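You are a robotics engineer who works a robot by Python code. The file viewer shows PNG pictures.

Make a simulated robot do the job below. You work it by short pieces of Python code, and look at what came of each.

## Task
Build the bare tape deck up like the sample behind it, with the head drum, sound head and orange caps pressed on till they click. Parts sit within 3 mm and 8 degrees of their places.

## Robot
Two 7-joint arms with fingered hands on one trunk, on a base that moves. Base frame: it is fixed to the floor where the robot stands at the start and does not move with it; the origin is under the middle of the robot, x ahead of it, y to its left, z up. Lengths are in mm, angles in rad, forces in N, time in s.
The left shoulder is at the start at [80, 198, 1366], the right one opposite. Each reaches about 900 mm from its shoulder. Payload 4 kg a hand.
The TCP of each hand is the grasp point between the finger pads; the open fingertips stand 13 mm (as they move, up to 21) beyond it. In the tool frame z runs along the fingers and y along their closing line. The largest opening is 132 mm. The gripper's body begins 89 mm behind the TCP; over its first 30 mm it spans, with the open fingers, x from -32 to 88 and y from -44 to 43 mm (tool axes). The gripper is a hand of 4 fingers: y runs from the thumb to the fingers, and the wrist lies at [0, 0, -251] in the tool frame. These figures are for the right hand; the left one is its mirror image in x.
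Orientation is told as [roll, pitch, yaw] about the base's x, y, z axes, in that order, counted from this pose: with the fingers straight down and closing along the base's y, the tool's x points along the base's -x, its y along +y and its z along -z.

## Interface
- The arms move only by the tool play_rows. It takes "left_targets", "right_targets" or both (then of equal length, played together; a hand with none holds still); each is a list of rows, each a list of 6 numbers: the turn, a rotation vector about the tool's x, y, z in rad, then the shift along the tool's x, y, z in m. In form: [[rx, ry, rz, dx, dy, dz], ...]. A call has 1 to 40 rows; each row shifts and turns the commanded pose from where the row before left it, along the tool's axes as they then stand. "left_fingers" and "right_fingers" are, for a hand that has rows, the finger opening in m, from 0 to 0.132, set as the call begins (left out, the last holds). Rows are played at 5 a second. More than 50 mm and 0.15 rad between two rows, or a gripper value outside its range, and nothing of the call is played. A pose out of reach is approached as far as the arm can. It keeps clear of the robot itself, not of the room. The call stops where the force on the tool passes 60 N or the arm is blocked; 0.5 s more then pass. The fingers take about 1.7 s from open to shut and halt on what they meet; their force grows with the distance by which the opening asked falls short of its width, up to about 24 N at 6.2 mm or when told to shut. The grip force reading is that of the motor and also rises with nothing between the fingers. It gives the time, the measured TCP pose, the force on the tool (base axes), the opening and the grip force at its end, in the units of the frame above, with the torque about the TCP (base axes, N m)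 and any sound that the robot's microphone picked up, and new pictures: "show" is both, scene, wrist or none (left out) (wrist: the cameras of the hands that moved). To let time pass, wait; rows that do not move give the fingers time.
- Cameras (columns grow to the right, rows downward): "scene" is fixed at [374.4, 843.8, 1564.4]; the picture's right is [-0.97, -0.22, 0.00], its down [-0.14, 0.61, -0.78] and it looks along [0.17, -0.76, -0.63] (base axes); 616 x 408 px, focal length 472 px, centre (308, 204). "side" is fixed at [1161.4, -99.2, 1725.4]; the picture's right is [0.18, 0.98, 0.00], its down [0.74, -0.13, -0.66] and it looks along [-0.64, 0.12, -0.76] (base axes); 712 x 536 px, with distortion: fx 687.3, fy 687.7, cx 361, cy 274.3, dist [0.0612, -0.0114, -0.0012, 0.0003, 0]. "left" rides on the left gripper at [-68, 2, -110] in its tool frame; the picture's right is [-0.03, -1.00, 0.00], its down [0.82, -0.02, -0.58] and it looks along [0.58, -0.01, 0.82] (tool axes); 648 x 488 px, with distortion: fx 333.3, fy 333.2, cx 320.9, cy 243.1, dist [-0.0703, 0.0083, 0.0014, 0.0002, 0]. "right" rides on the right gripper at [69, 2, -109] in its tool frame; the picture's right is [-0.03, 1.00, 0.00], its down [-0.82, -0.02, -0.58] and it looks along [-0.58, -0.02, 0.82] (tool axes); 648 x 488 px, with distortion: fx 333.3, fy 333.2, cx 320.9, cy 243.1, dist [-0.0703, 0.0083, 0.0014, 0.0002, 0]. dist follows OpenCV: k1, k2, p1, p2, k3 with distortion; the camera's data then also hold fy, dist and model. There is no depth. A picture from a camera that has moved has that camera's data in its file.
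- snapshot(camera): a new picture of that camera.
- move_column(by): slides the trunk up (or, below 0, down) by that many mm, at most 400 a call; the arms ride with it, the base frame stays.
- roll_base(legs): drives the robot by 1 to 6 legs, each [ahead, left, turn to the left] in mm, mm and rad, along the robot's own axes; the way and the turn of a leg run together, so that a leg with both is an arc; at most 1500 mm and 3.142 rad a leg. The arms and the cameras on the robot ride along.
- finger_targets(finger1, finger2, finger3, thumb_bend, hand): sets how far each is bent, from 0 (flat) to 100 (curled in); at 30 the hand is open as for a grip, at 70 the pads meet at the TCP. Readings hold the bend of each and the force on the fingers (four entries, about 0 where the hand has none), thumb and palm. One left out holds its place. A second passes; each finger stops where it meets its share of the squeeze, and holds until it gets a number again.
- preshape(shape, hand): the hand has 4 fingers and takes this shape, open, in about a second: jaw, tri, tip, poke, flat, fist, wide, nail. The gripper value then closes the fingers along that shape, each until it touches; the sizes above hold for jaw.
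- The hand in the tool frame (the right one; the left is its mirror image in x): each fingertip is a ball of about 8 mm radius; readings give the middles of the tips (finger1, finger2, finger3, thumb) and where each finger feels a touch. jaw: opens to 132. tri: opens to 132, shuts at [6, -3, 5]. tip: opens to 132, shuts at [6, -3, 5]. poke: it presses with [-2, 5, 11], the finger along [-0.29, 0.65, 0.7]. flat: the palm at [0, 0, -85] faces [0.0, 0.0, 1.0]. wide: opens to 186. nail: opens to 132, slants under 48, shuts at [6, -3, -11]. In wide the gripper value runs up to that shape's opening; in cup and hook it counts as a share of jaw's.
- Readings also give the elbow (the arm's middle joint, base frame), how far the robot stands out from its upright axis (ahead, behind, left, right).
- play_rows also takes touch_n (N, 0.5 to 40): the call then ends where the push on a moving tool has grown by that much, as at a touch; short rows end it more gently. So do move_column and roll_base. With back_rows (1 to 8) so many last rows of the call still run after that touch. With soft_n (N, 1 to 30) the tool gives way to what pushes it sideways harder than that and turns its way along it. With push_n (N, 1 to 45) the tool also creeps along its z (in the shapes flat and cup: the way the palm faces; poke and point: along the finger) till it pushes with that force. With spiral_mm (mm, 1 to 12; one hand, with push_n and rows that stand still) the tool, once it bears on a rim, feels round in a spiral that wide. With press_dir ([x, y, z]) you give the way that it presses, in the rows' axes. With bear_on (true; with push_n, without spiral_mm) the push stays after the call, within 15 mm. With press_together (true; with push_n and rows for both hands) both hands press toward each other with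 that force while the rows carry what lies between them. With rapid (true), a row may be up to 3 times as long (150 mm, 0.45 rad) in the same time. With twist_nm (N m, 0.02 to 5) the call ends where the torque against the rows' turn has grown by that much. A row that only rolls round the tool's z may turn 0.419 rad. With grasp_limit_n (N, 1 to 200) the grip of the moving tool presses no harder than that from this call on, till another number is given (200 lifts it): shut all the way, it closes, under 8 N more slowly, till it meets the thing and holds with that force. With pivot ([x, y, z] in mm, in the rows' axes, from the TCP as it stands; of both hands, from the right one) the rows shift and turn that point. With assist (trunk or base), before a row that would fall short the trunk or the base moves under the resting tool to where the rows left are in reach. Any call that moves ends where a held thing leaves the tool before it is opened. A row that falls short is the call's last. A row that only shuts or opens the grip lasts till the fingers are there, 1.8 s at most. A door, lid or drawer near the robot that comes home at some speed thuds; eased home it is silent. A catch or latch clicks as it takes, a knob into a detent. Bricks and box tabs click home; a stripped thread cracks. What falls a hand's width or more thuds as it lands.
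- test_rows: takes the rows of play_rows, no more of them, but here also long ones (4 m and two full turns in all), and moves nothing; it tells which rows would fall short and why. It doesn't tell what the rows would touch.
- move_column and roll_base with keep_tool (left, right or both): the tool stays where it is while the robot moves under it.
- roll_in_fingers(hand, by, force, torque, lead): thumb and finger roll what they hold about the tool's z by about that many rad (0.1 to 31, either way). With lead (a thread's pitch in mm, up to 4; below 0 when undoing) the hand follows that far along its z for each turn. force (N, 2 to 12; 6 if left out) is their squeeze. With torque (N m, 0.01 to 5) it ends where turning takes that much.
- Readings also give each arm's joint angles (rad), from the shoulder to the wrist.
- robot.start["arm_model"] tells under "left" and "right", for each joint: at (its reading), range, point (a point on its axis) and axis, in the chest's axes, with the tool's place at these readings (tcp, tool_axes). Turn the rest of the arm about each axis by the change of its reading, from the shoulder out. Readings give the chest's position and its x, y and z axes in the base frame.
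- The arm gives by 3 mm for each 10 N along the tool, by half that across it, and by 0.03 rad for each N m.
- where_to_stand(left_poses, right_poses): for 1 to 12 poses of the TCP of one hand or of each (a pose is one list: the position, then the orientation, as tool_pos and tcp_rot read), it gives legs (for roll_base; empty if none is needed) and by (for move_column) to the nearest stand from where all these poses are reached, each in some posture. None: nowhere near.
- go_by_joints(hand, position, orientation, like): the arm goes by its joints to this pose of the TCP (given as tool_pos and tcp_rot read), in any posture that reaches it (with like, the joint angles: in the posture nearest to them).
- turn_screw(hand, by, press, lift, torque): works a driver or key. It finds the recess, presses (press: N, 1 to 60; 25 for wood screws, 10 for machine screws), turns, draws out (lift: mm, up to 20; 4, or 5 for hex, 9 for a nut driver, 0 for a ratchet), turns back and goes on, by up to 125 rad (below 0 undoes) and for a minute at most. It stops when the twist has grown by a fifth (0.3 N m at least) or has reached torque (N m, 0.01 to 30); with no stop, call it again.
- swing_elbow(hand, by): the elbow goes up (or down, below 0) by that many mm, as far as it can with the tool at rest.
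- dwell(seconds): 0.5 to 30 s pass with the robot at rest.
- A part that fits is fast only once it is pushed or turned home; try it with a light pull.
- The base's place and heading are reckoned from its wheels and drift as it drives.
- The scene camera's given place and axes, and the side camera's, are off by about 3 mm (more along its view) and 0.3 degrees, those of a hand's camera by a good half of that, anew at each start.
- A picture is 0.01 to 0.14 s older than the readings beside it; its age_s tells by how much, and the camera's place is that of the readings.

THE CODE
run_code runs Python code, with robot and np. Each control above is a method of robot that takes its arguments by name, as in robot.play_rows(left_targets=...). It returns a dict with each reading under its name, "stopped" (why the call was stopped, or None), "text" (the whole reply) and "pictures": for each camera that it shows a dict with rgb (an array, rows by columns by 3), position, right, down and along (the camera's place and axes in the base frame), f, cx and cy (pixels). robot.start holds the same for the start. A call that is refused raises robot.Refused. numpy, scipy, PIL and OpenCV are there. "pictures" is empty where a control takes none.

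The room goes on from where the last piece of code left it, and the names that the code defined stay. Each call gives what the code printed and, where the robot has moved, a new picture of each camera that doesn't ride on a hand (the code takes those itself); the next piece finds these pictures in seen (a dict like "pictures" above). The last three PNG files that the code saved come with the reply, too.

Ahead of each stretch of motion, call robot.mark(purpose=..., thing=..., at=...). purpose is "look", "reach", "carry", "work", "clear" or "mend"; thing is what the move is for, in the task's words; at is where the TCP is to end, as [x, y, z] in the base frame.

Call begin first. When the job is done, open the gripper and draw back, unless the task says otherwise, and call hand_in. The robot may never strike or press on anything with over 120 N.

Request:
begin()

```text
The code runs in /workdir/runs/start0.
time_s: 0.0
left_tool_pos: [364.2, 474.9, 986.4]
left_tcp_rot: [0.0, 0.003, -0.001]
left_contact_force: [0.0, 0.2, 0.3]
left_ft_torque: [0.01, 0.0, -0.02]
left_width: 132.1
left_grasp_force: 0.1
left_shape: jaw
left_bend: [30.0, 30.0, 30.0, 30.0]
left_finger forces: [0.1, 0.0, 0.1, 0.0, 0.1, 0.0]
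left_fingertips: [[-17.5, 73.8, 4.5], [18.7, 73.5, 4.6], [17.8, -73.2, 4.5], [-18.4, -73.9, 4.7]]
left_joint angles: [0.777, -0.393, 1.449, 0.894, 1.019, -2.545, 1.813]
left_elbow: [151.4, 267.5, 1159.5]
right_tool_pos: [354.4, -162.3, 988.8]
right_tcp_rot: [0.001, 0.003, -0.001]
right_contact_force: [0.1, 0.0, 0.5]
right_ft_torque: [0.03, -0.03, 0.0]
right_width: 132.2
right_grasp_force: 0.0
right_shape: jaw
right_bend: [30.0, 30.0, 30.0, 30.0]
right_finger forces: [0.1, 0.0, 0.0, 0.0, 0.0, 0.0]
right_fingertips: [[18.1, 74.0, 5.0], [-18.1, 73.8, 4.2], [-18.1, -74.3, 5.0], [18.0, -74.5, 5.2]]
right_joint angles: [-0.129, -0.92, 1.459, 1.482, 1.97, 2.726, 0.529]
right_elbow: [62.5, -199.1, 1138.5]
trunk travel left (down, up): [-775.0, 65.0]
robot x, y, heading: [-0.3, -3.9, 0.002]
stands out: [459.0, 275.0, 559.0, 275.0]
chest position: [1.4, -0.1, 1365.1]
chest axes: [[1.0, 0.0, -0.0011], [0.0, 1.0, -0.0007], [0.0011, 0.0007, 1.0]]
at 0 s; pictures: scene, side
```

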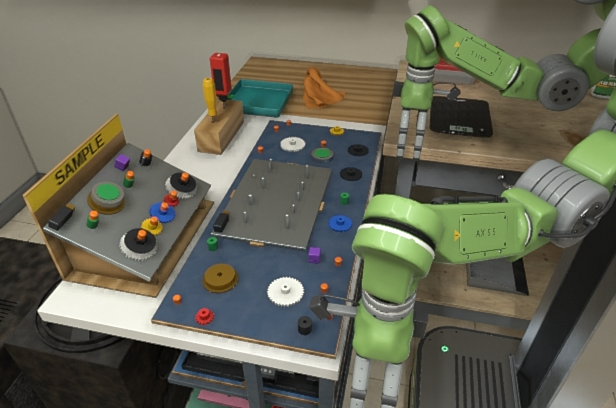

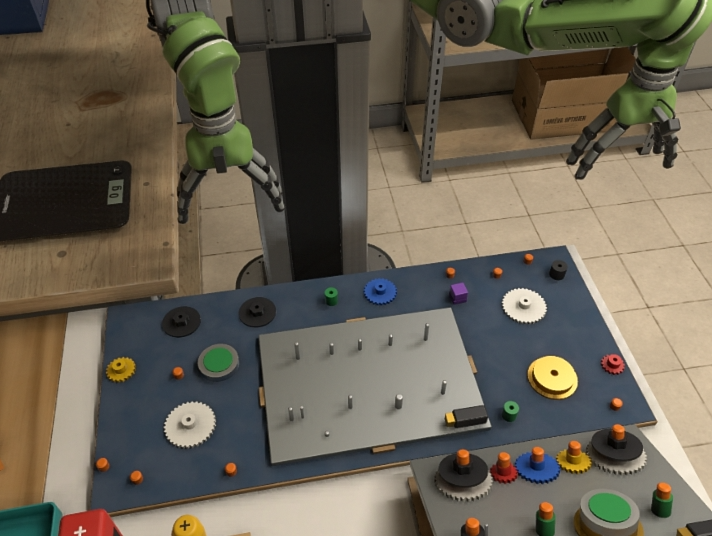

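```python
from PIL import Image
import cv2, json
print(robot.start.keys())
P=robot.start['pictures']
for k,v in P.items():
    print(k,{a:(b if a!='rgb' else b.shape) for a,b in v.items()})
def crop(rgb,box,s,name):
    im=Image.fromarray(rgb).crop(box)
    im=im.resize((int(im.width*s),int(im.height*s)),Image.BICUBIC)
    im.save(name)
crop(P['scene']['rgb'],(10,100,230,310),5,'a.png')
crop(P['side']['rgb'],(380,400,712,536),4,'b.png')
crop(P['side']['rgb'],(80,230,680,520),2.5,'c.png')
print(robot.start['arm_model'])
```

```text
dict_keys(['stopped', 'text', 'time_s', 'left_tool_pos', 'left_tcp_rot', 'left_contact_force', 'left_ft_torque', 'left_width', 'left_grasp_force', 'left_shape', 'left_bend', 'left_finger forces', 'left_fingertips', 'left_joint angles', 'left_elbow', 'right_tool_pos', 'right_tcp_rot', 'right_contact_force', 'right_ft_torque', 'right_width', 'right_grasp_force', 'right_shape', 'right_bend', 'right_finger forces', 'right_fingertips', 'right_joint angles', 'right_elbow', 'trunk travel left (down, up)', 'robot x, y, heading', 'stands out', 'chest position', 'chest axes', 'pictures', 'arm_model'])
scene {'position': array([ 374.4,  843.8, 1564.4]), 'right': array([-0.9749, -0.2228,  0.    ]), 'down': array([-0.1394,  0.6101, -0.78  ]), 'along': array([ 0.1738, -0.7604, -0.6258]), 'f': 472.5, 'cx': 308.0, 'cy': 204.0, 'age_s': 0.082, 'rgb': (408, 616, 3)}
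right {'position': array([ 284. , -158.5, 1096. ]), 'right': array([2.680e-02, 9.997e-01, 3.000e-04]), 'down': array([ 0.8162, -0.0221,  0.5774]), 'along': array([ 0.5771, -0.0152, -0.8165]), 'f': 333.3, 'cx': 320.9, 'cy': 243.1, 'fy': 333.2, 'dist': array([-0.0703,  0.0083,  0.0014,  0.0002,  0.    ]), 'model': 'radial', 'age_s': 0.075, 'rgb': (488, 648, 3)}
left {'position': array([ 431.7,  479.3, 1093.8]), 'right': array([ 2.480e-02, -9.997e-01, -3.000e-04]), 'down': array([-0.8155, -0.0204,  0.5784]), 'along': array([-0.5783, -0.014 , -0.8157]), 'f': 333.3, 'cx': 320.9, 'cy': 243.1, 'fy': 333.2, 'dist': array([-0.0703,  0.0083,  0.0014,  0.0002,  0.    ]), 'model': 'radial', 'age_s': 0.082, 'rgb': (488, 648, 3)}
side {'position': array([1161.4,  -99.2, 1725.4]), 'right': array([0.1762, 0.9844, 0.    ]), 'down': array([ 0.7438, -0.1331, -0.655 ]), 'along': array([-0.6448,  0.1154, -0.7556]), 'f': 687.3, 'cx': 361.0, 'cy': 274.3, 'fy': 687.7, 'dist': array([ 0.0612, -0.0114, -0.0012,  0.0003,  0.    ]), 'model': 'radial', 'age_s': 0.097, 'rgb': (536, 712, 3)}
{'left': {'at': [0.7765, -0.3927, 1.44845, 0.89413, 1.0191, -2.54434, 1.81322], 'range': [[-1.8675, 1.8675], [-1.15192, 2.16421], [-0.45379, 1.65806], [0.03491, 2.56563], [-2.86234, 2.86234], [-2.86234, 2.86234], [-3.00197, 3.00197]], 'point': [[78.4, 196.6, 100.4], [78.5, 196.6, 0.4], [32.8, 151.7, -154.9], [149.8, 266.6, -206.1], [224.0, 339.5, -203.3], [361.5, 474.5, -126.3], [361.5, 474.6, -196.3]], 'axis': [[-0.0011, -0.0007, 1.0], [0.7008, -0.7134, 0.0003], [0.7008, -0.7134, 0.0003], [0.7008, -0.7134, 0.0003], [-0.6623, -0.6508, -0.3711], [-0.2086, -0.841, 0.4993], [-0.0011, -0.0008, 1.0]], 'slides': [False, False, False, False, False, False, False], 'tcp': [361.7, 474.7, -377.6], 'tool_axes': [[-1.0, 0.0002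, -0.0011], [0.0002, 1.0, 0.0008], [0.0011, 0.0008, -1.0]]}, 'right': {'at': [-0.1295, -0.91892, 1.45944, 1.48126, 1.97013, 2.72568, 0.52883], 'range': [[-1.8675, 1.8675], [-1.15192, 2.16421], [-0.45379, 1.65806], [0.03491, 2.56563], [-2.86234, 2.86234], [-2.86234, 2.86234], [-3.00197, 3.00197]], 'point': [[78.4, -198.5, 100.1], [78.5, -198.4, 0.1], [-53.7, -215.6, -101.9], [62.7, -200.4, -227.3], [165.4, -187.0, -217.0], [350.5, -162.9, -126.3], [350.6, -162.9, -196.3]], 'axis': [[0.0011, 0.0007, -1.0], [0.1291, -0.9916, -0.0005], [0.1291, -0.9916, -0.0005], [0.1291, -0.9916, -0.0005], [0.892, 0.1159, 0.437], [0.7483, 0.4372, -0.4989], [0.0013, 0.0008, -1.0]], 'slides': [False, False, False, False, False, False, False], 'tcp': [350.8, -162.7, -377.7], 'tool_axes': [[-1.0, 0.0001, -0.0012], [0.0001, 1.0, 0.0008], [0.0013, 0.0008, -1.0]]}}
at 0 s; pictures: a.png, b.png, c.png
```

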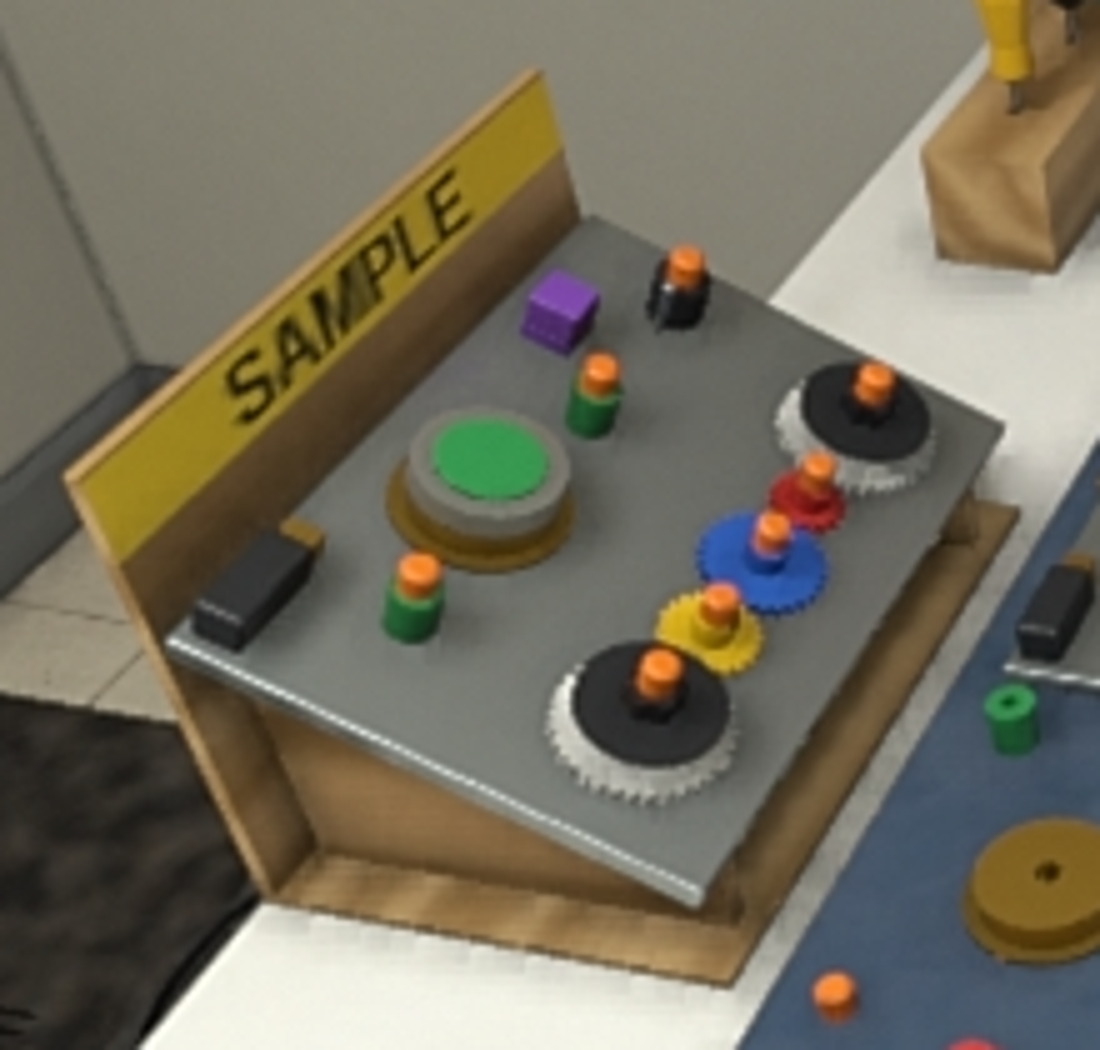

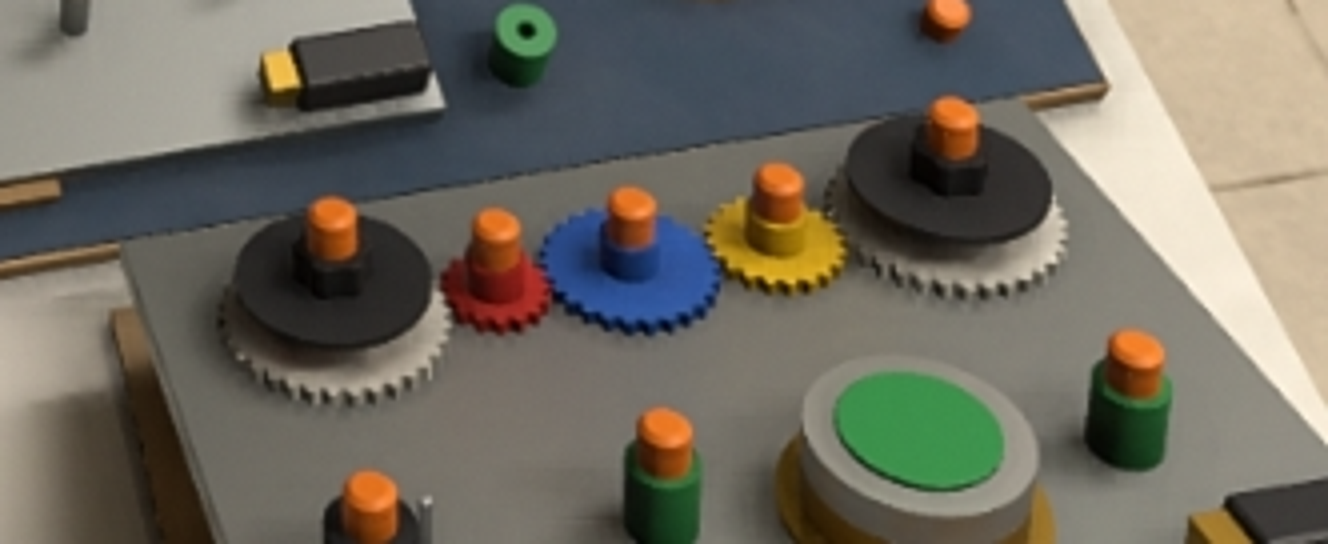

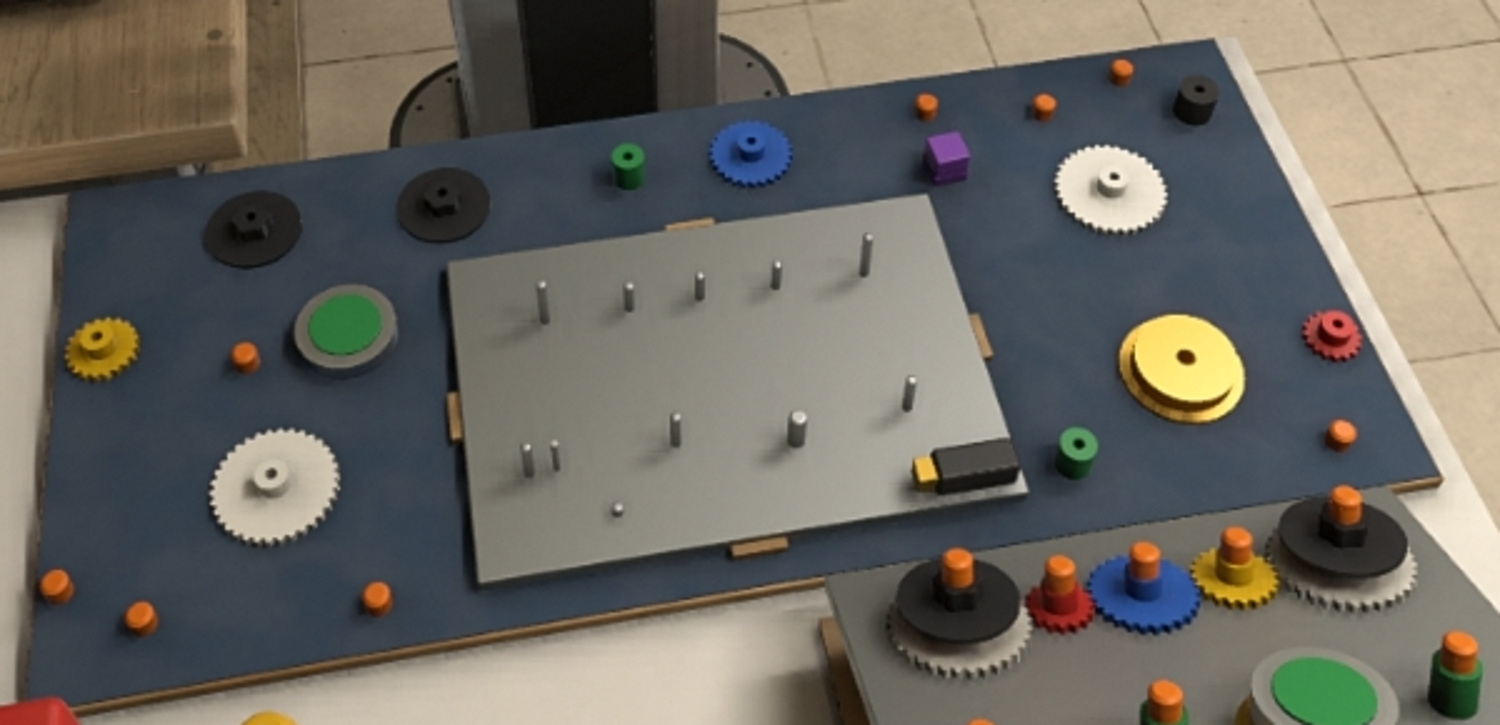

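```python
Image.fromarray(P['right']['rgb']).resize((1296,976),Image.BICUBIC).save('a.png')
Image.fromarray(P['left']['rgb']).resize((1296,976),Image.BICUBIC).save('b.png')
crop(P['scene']['rgb'],(140,105,400,365),4.5,'c.png')
```

```text
at 0 s; pictures: a.png, b.png, c.png
```

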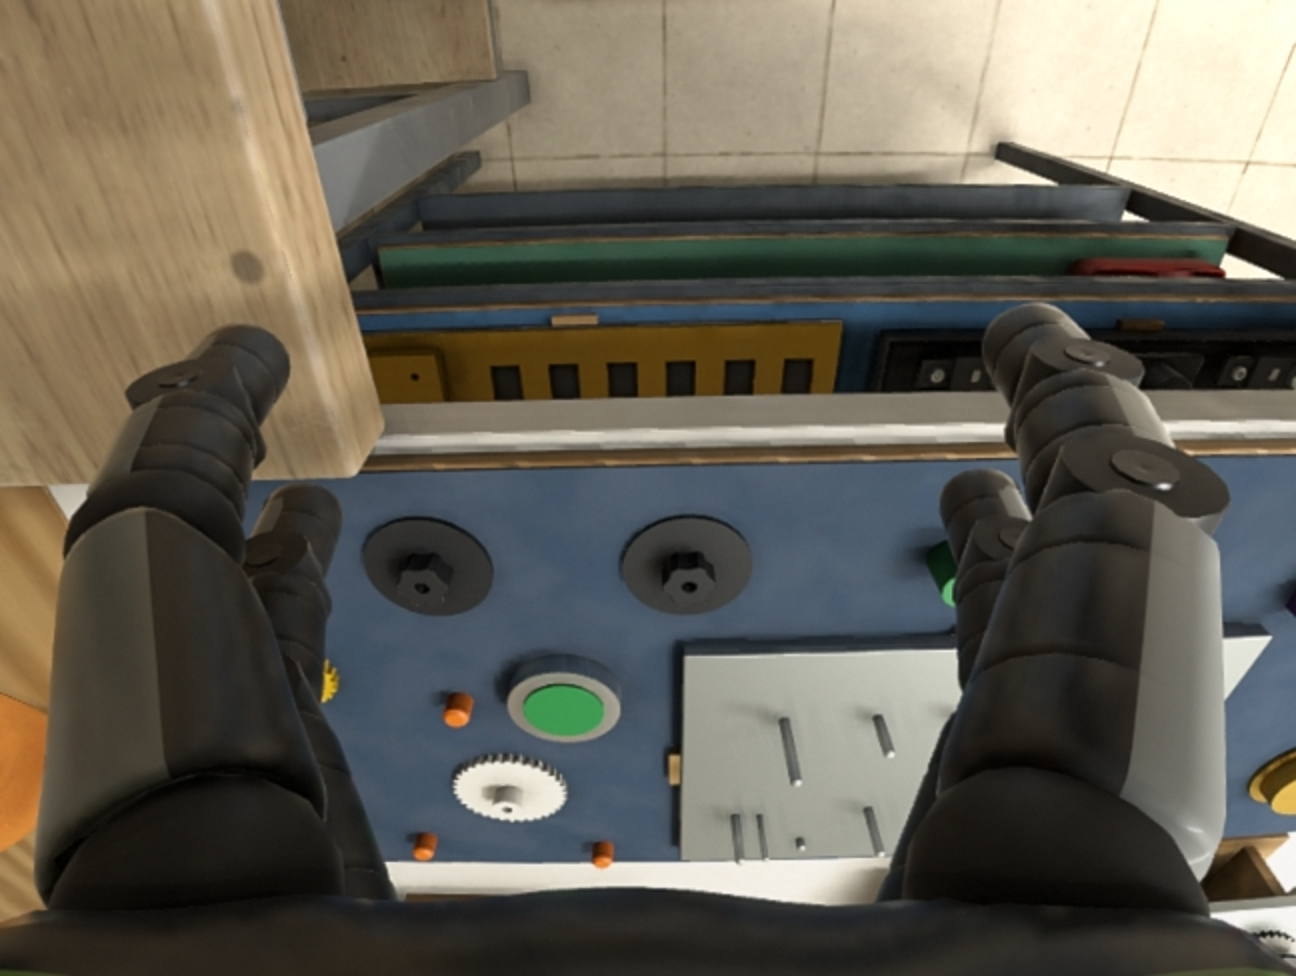

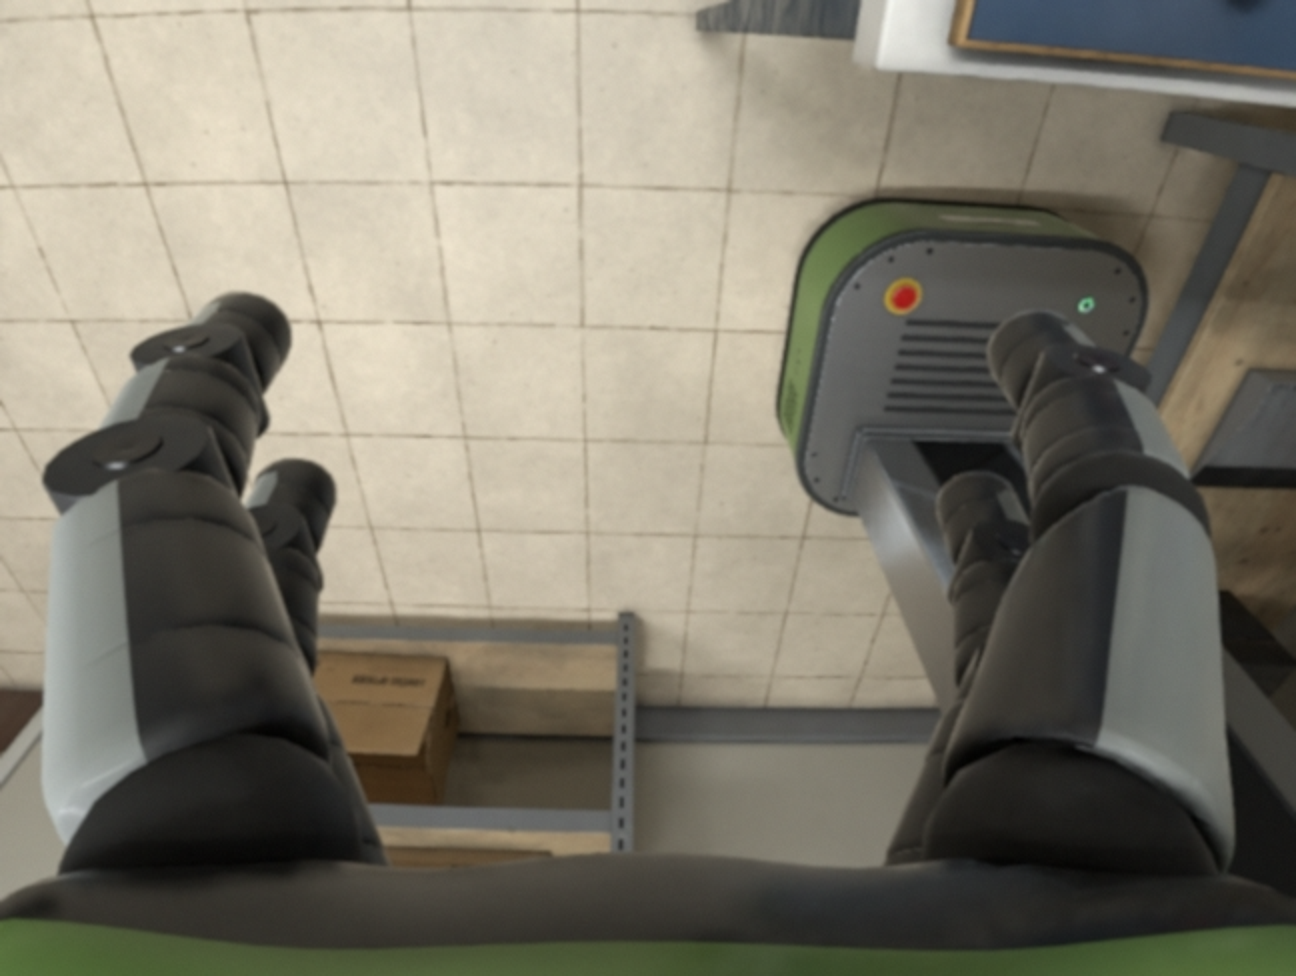

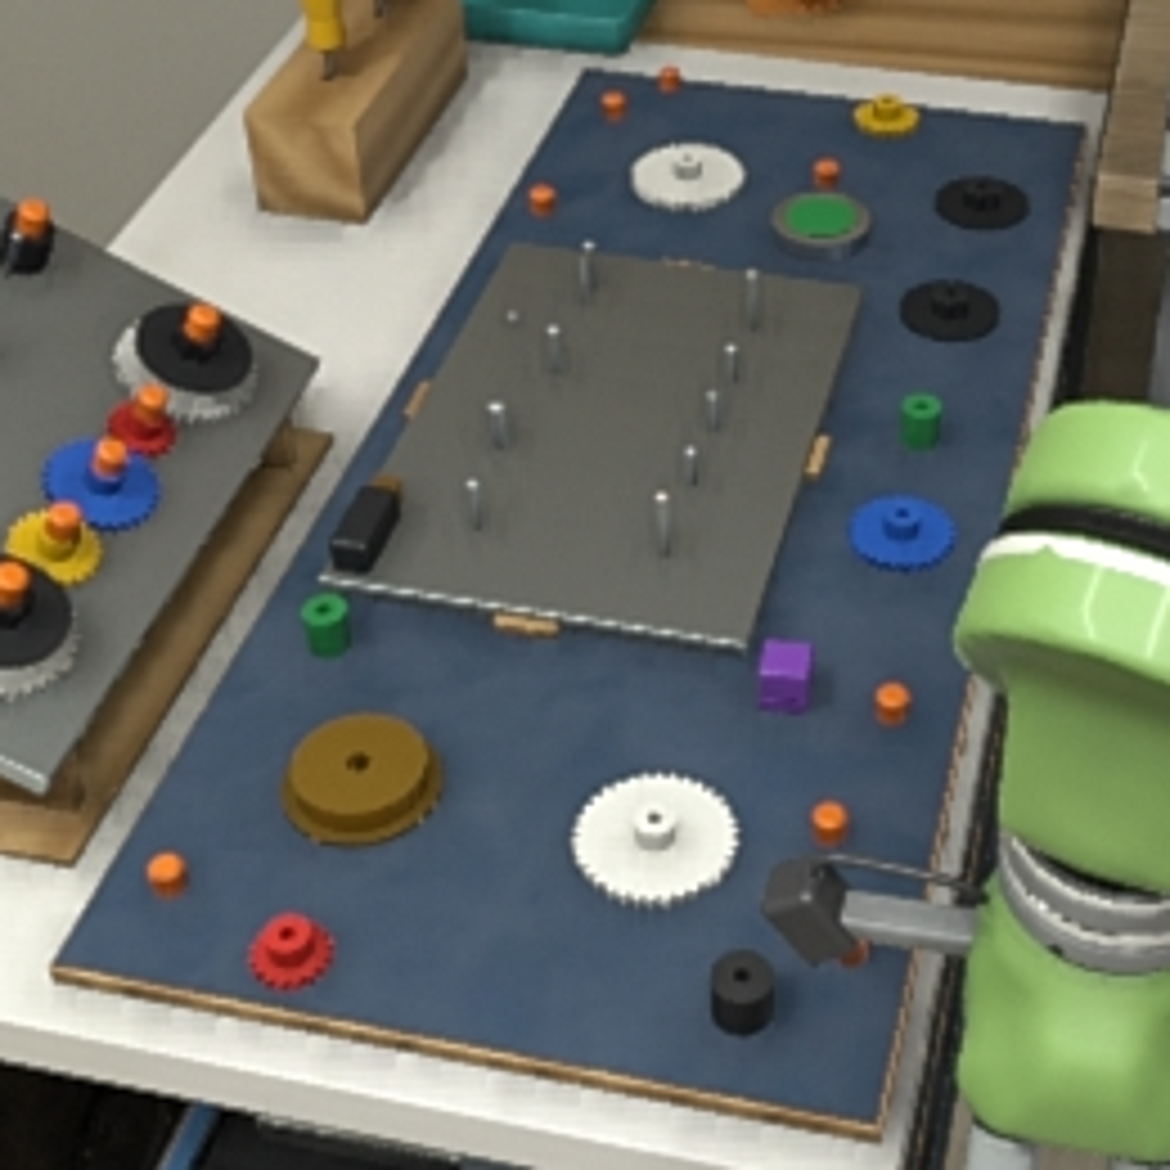

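```python
import time
from scipy.spatial.transform import Rotation as Rot
from scipy.optimize import least_squares
t0=time.time()
r=robot.snapshot(camera='side'); print(r.keys(), time.time()-t0); print(r['text'])
def snap(cam,n=1):
    acc=None
    for i in range(n):
        p=robot.snapshot(camera=cam)['pictures'][cam]
        acc=p['rgb'].astype(float) if acc is None else acc+p['rgb']
    p=dict(p); p['rgb']=np.clip(acc/n+0.5,0,255).astype(np.uint8); p['name']=cam
    return p
S0={c:snap(c,6) for c in ['side','scene','right']}
print(time.time()-t0)
def camR(p): 
    R=np.array([p['right'],p['down'],p['along']],float)
    u,s,vt=np.linalg.svd(R); return u@vt
def proj(p,X):
    X=np.atleast_2d(np.array(X,float)); c=(X-p['position'])@camR(p).T
    x=c[:,0]/c[:,2]; y=c[:,1]/c[:,2]
    if 'dist' in p:
        k1,k2,p1,p2,k3=p['dist']; r2=x*x+y*y; k=1+k1*r2+k2*r2*r2+k3*r2**3
        x,y=x*k+2*p1*x*y+p2*(r2+2*x*x), y*k+p1*(r2+2*y*y)+2*p2*x*y
    return np.stack([p['f']*x+p['cx'],p.get('fy',p['f'])*y+p['cy']],1)
def ray(p,uv):
    K=np.array([[p['f'],0,p['cx']],[0,p.get('fy',p['f']),p['cy']],[0,0,1]])
    n=cv2.undistortPointsIter(np.array(uv,float).reshape(-1,1,2),K,np.array(p.get('dist',np.zeros(5)),float),None,None,(3,50,1e-9)).reshape(-1,2)
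    d=np.c_[n,np.ones(len(n))]@camR(p)
    return d/np.linalg.norm(d,axis=1)[:,None]
def onz(p,uv,z):
    d=ray(p,uv); return p['position']+d*((z-p['position'][2])/d[:,2])[:,None]
def tri(obs):
    A=np.zeros((3,3));b=np.zeros(3)
    for p,uv in obs:
        d=ray(p,uv)[0]; M=np.eye(3)-np.outer(d,d); A+=M; b+=M@p['position']
    X=np.linalg.solve(A,b)
    return X,[np.round(proj(p,X)[0]-uv,1) for p,uv in obs]
crop(S0['side']['rgb'],(250,295,500,475),6,'a.png')
crop(S0['scene']['rgb'],(200,145,345,260),9,'b.png')
crop(S0['right']['rgb'],(150,230,500,450),4,'c.png')
```

```text
dict_keys(['stopped', 'text', 'taken', 'pictures']) 1.6043105125427246
taken
17.5558922290802
at 0 s; pictures: a.png, b.png, c.png
```

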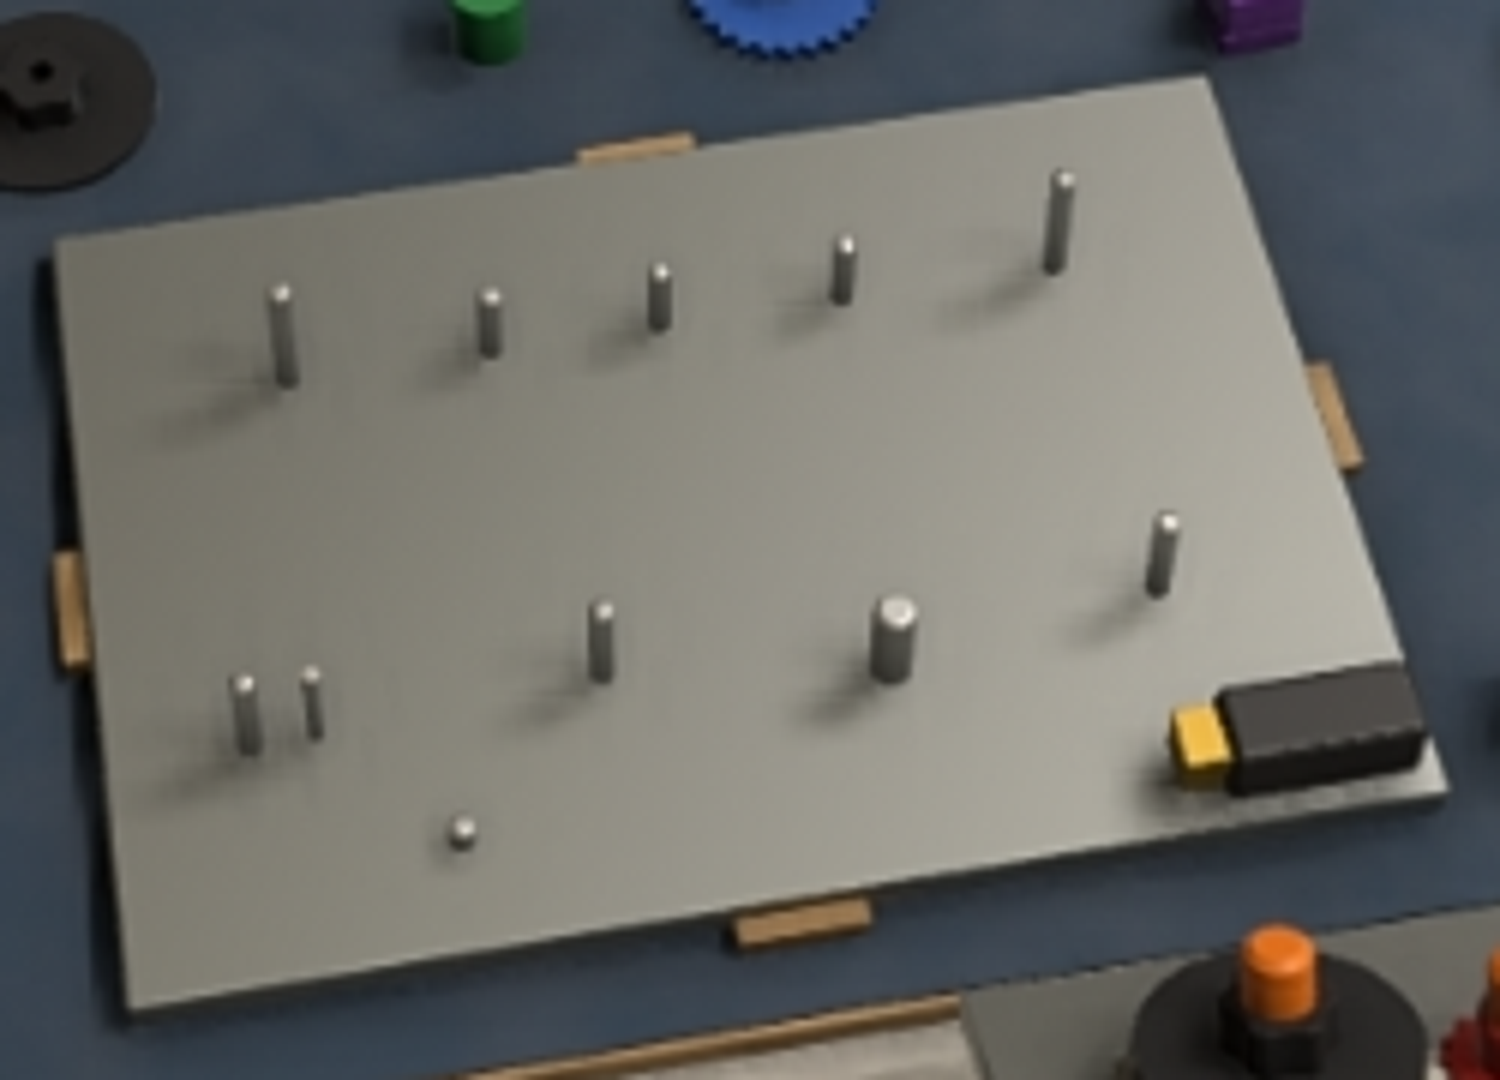

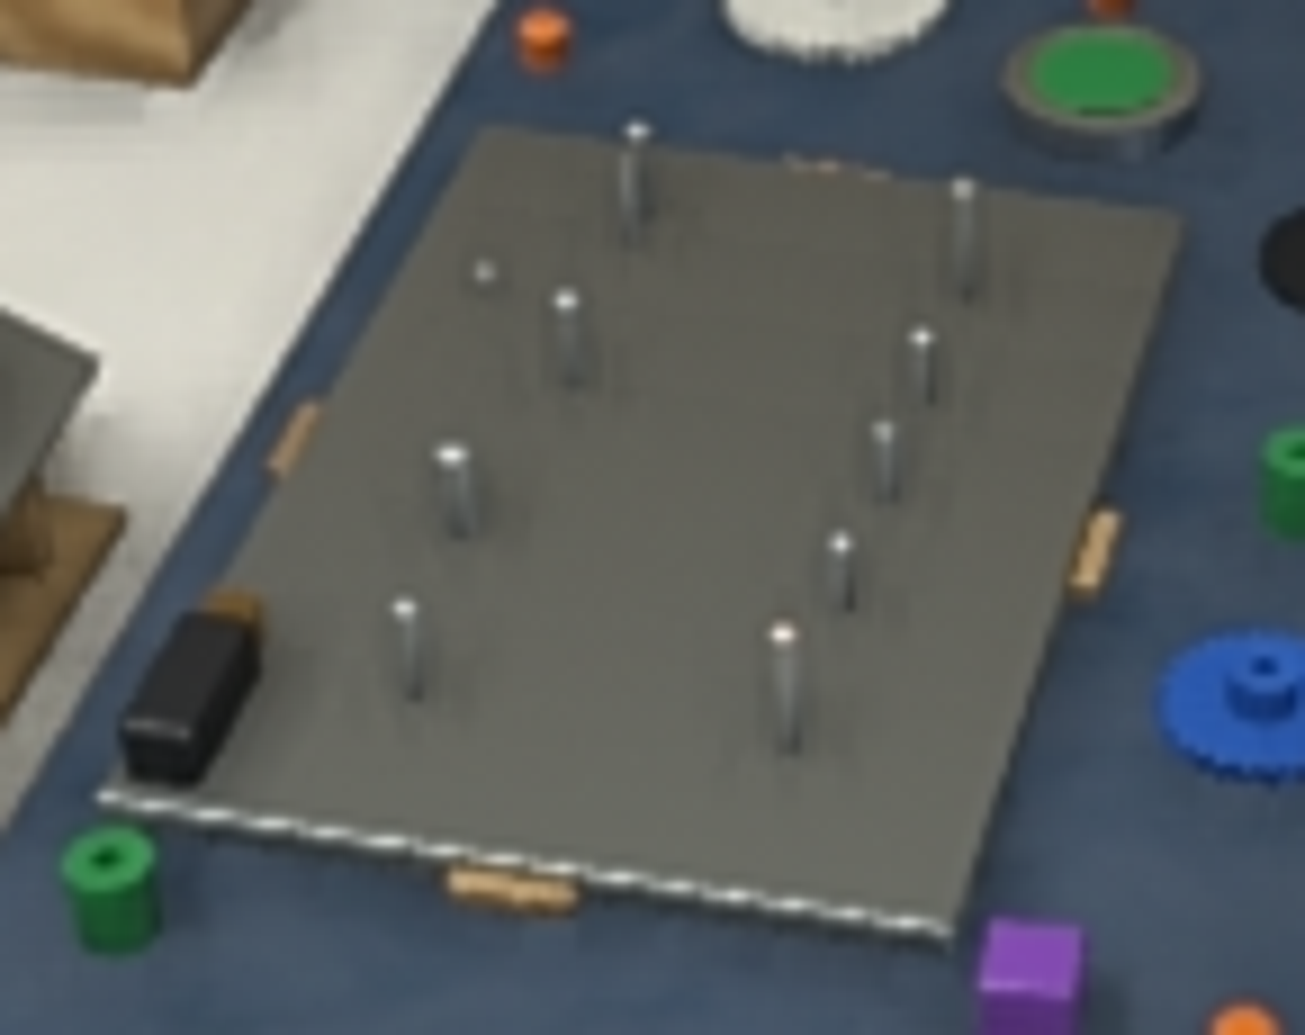

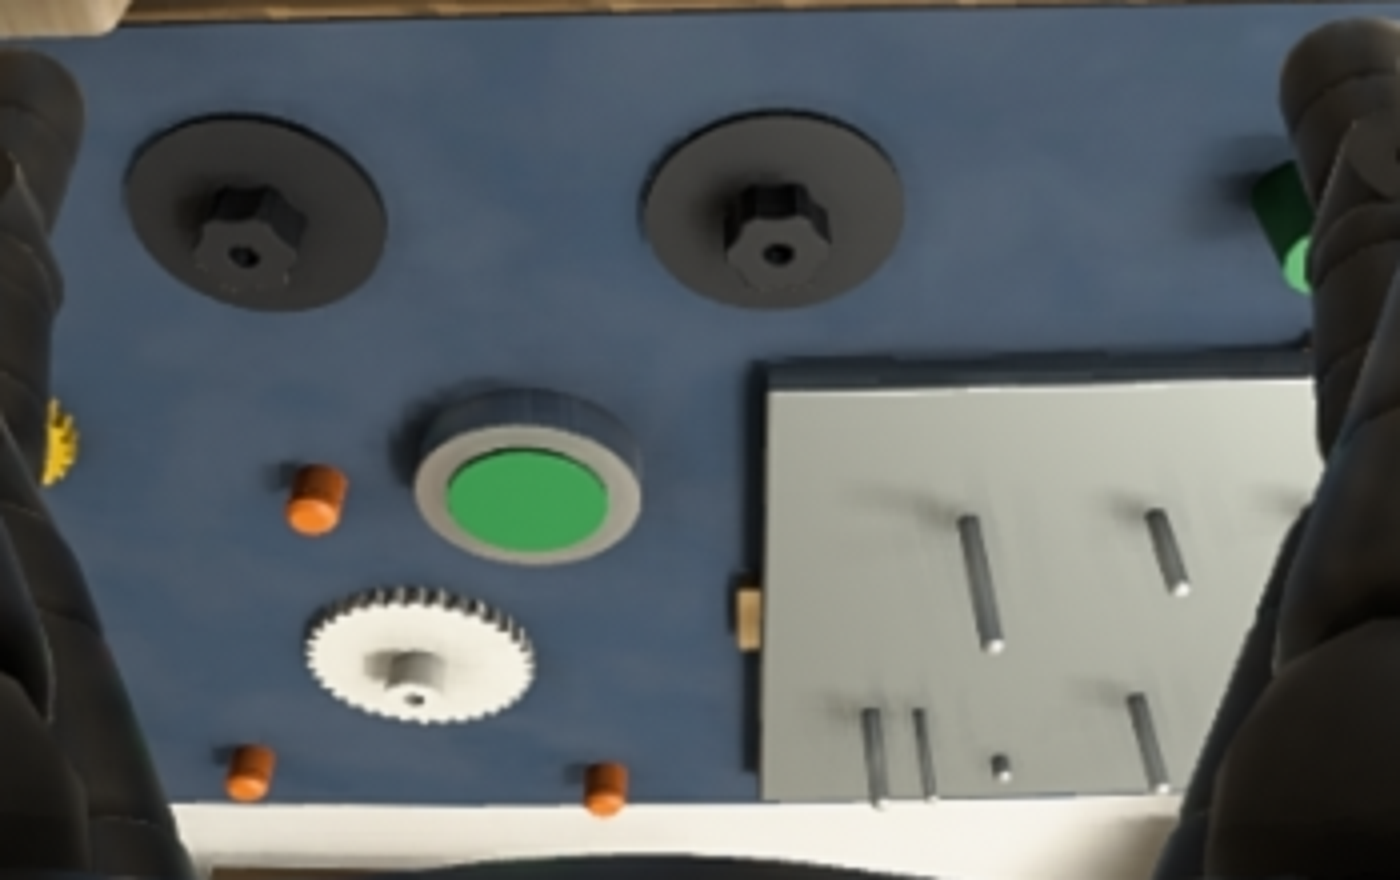

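```python
sd=lambda x,y:(S0['side'],np.array([250+x/6,295+y/6]))
sc=lambda x,y:(S0['scene'],np.array([200+x/9,145+y/9]))
rt=lambda x,y:(S0['right'],np.array([150+x/4,230+y/4]))
OB={
'c_nr':[sd(55,241),sc(1186,213),rt(768,393)],
'c_nl':[sd(1208,76),sc(950,928)],
'c_fl':[sd(1448,790),sc(97,793)],
'c_fr':[sd(130,1010),sc(482,127),rt(762,800)],
'A':[sd(281,293),sc(963,187),rt(992,645)],
'B':[sd(490,297),sc(922,336),rt(1180,588)],
'C':[sd(660,271),sc(883,430)],
'D':[sd(846,244),sc(841,542)],
'E':[sd(1063,179),sc(783,633)],
'F':[sd(1167,521),sc(404,607)],
'G':[sd(896,611),sc(451,454)],
'H':[sd(602,610),sc(566,299),rt(1160,787)],
'I':[sd(244,684),sc(637,130),rt(879,802)],
'J':[sd(462,828),sc(485,270),rt(1003,775)],
'Ab':[sd(288,379),sc(966,294),rt(968,519)],
'Bb':[sd(490,349),sc(926,398),rt(1157,513)],
'Cb':[sd(659,323),sc(888,494)],
'Db':[sd(842,296),sc(846,604)],
'Eb':[sd(1054,265),sc(790,746)],
'Fb':[sd(1157,589),sc(413,692)],
'Gb':[sd(891,668),sc(461,527)],
'Hb':[sd(601,675),sc(572,380),rt(1137,698)],
'Ib':[sd(249,746),rt(871,712)],
'cap':[sd(311,675),rt(930,796)],
'capb':[sd(316,735),rt(918,712)],
}
np.set_printoptions(precision=2,suppress=True,linewidth=160)
for k,o in OB.items():
    X,e=tri(o); print(k,X,e)
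```

```text
c_nr [ 536.19 -143.14  881.47] [array([-0.1,  1.4]), array([ 0.6, -0.7]), array([ 1.7, -0.6])]
c_nl [535.5  156.52 881.97] [array([0.6, 0.6]), array([ 0.6, -0.4])]
c_fl [743.7  156.56 881.81] [array([1.1, 0.9]), array([ 0.8, -0.4])]
c_fr [ 744.71 -142.68  880.89] [array([0.3, 1.7]), array([ 0.7, -0.9]), array([ 1.2, -0.8])]
A [588.44 -89.58 917.89] [array([0. , 1.7]), array([ 0.7, -0.8]), array([ 1.8, -0.4])]
B [588.34 -39.47 903.78] [array([0.3, 1.5]), array([ 0.6, -0.8]), array([ 1.4, -0.7])]
C [587.83   3.54 903.93] [array([1.1, 1.2]), array([ 0.8, -0.6])]
D [587.31  49.75 903.35] [array([1. , 1.1]), array([ 0.8, -0.5])]
E [587.56 103.14 917.63] [array([1.1, 1.1]), array([ 0.9, -0.6])]
F [681.38 105.38 909.98] [array([1.3, 1.2]), array([ 1. , -0.5])]
G [691.39  39.85 905.65] [array([1.3, 1.4]), array([ 1. , -0.6])]
H [682.1  -27.62 909.54] [array([0.4, 1.8]), array([ 0.7, -1. ]), array([ 1.4, -0.8])]
I [ 686.44 -109.72  909.46] [array([0. , 1.9]), array([ 0.8, -0.9]), array([ 1.7, -0.7])]
J [718.23 -65.52 887.14] [array([0.5, 1.9]), array([ 0.8, -0.9]), array([ 1.3, -0.7])]
Ab [588.02 -90.03 881.89] [array([0.2, 1.4]), array([ 0.6, -0.7]), array([ 1.2, -0.5])]
Bb [587.78 -40.03 882.13] [array([0.3, 1.1]), array([ 0.5, -0.5]), array([ 0.8, -0.3])]
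Cb [587.41   2.96 882.25] [array([0.8, 0.9]), array([ 0.6, -0.4])]
Db [587.19  49.01 882.29] [array([0.7, 0.8]), array([ 0.6, -0.4])]
Eb [587.17 103.3  881.82] [array([0.8, 0.9]), array([ 0.7, -0.4])]
Fb [682.06 105.02 882.16] [array([1., 1.]), array([ 0.8, -0.4])]
Gb [691.32  39.34 881.17] [array([1. , 1.1]), array([ 0.8, -0.4])]
Hb [682.31 -27.89 882.04] [array([0.6, 1.5]), array([ 0.7, -0.8]), array([ 0.8, -0.6])]
Ib [ 684.59 -110.9   883.52] [array([-0.4,  0.1]), array([ 0.4, -0. ])]
cap [684.46 -95.68 909.82] [array([-0.9,  0.3]), array([ 1., -0.])]
capb [684.77 -95.98 883.81] [array([-0.7,  0.2]), array([ 0.8, -0. ])]
at 0 s; pictures: none, as the robot has not moved
```

```python
crop(S0['side']['rgb'],(85,285,285,495),6,'a.png')
crop(S0['side']['rgb'],(430,240,640,430),6,'b.png')
crop(S0['side']['rgb'],(310,265,480,315),8,'c.png')
```

```text
at 0 s; pictures: a.png, b.png, c.png
```

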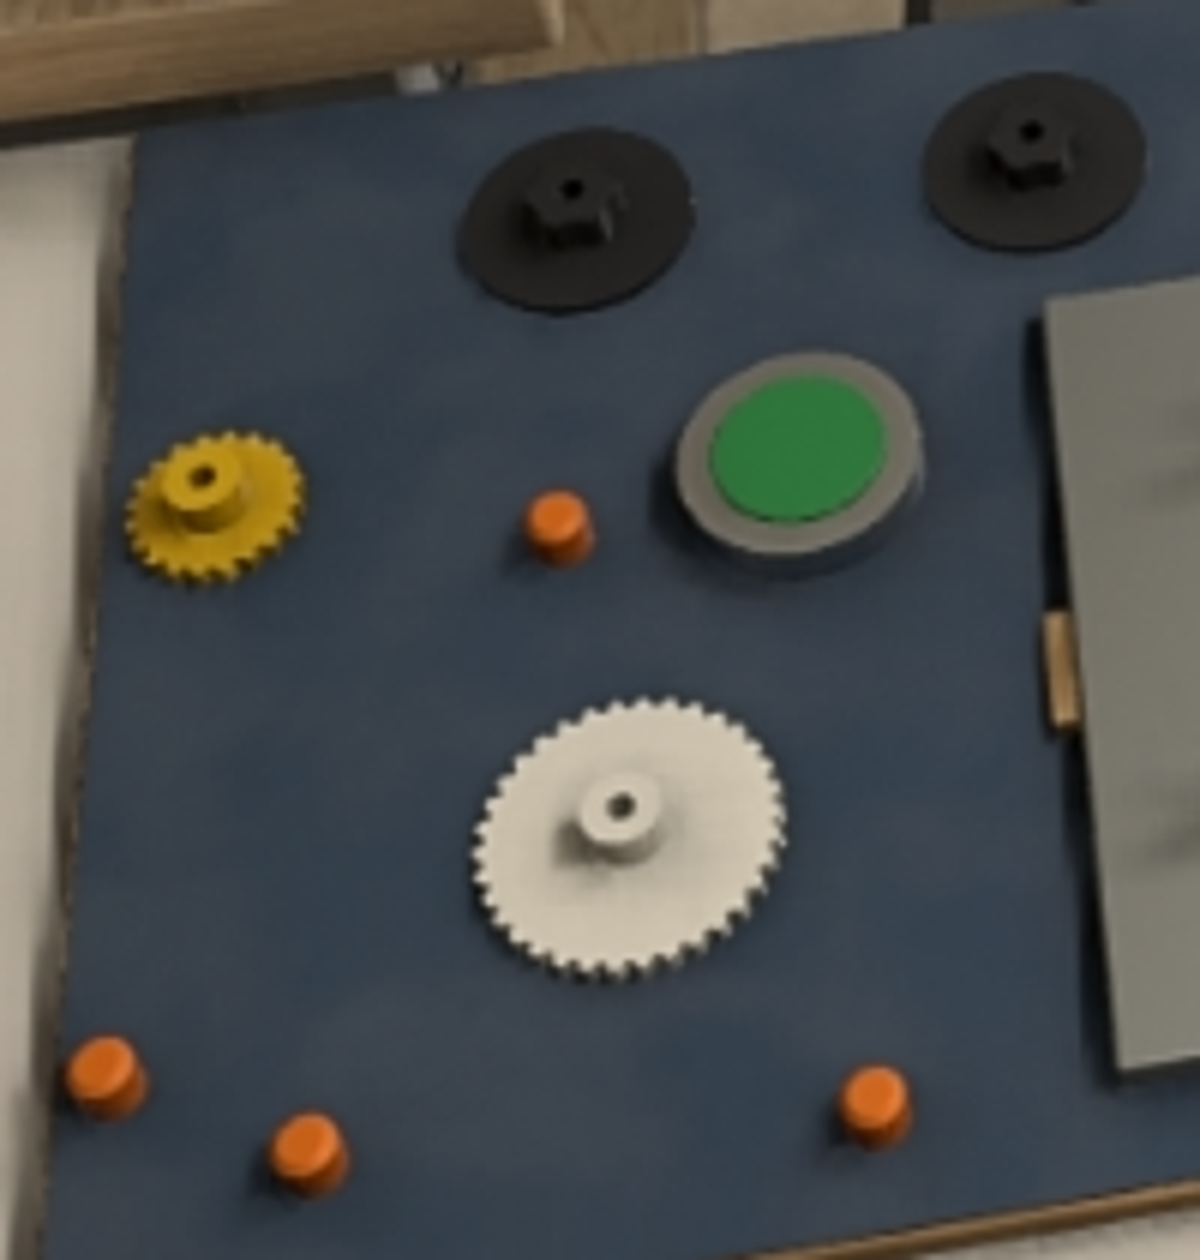

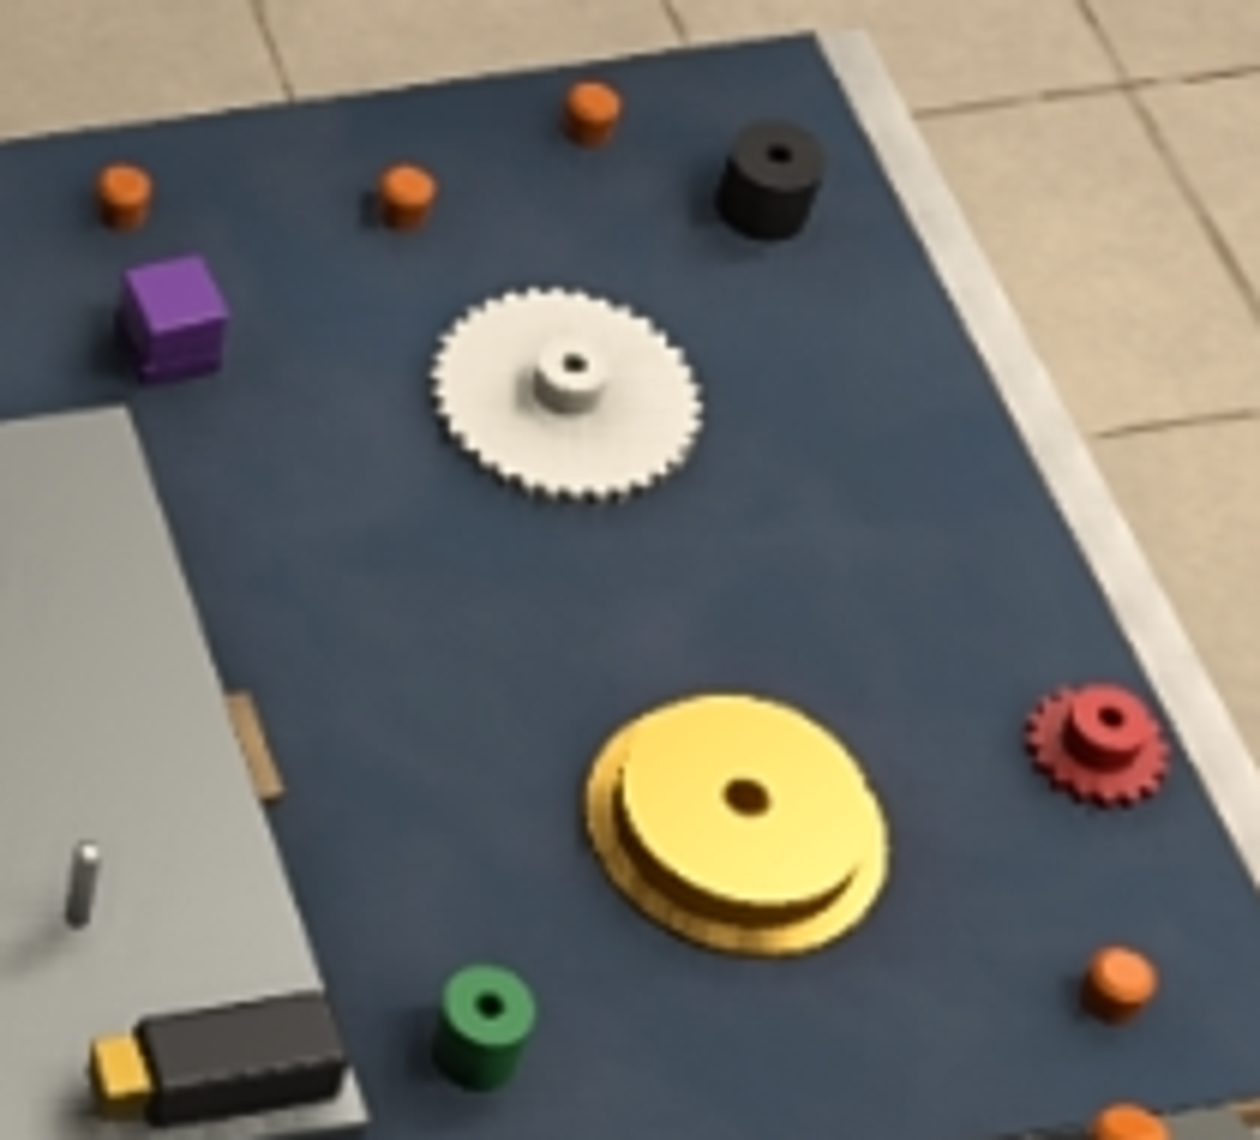

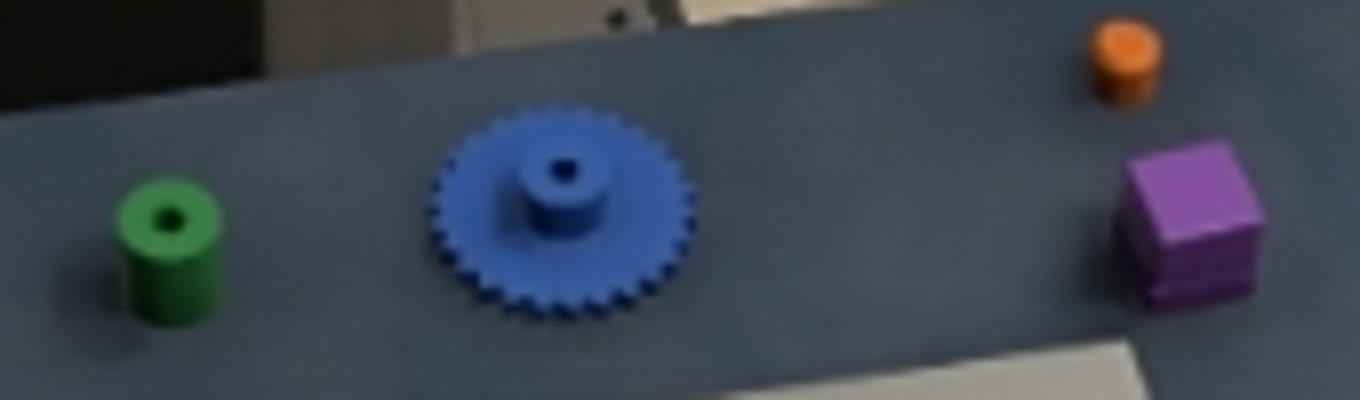

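```python
crop(S0['scene']['rgb'],(105,140,165,195),18,'a.png')
crop(S0['scene']['rgb'],(160,225,370,345),7,'b.png')
crop(S0['scene']['rgb'],(245,112,385,240),9,'c.png')
```

```text
at 0 s; pictures: a.png, b.png, c.png
```

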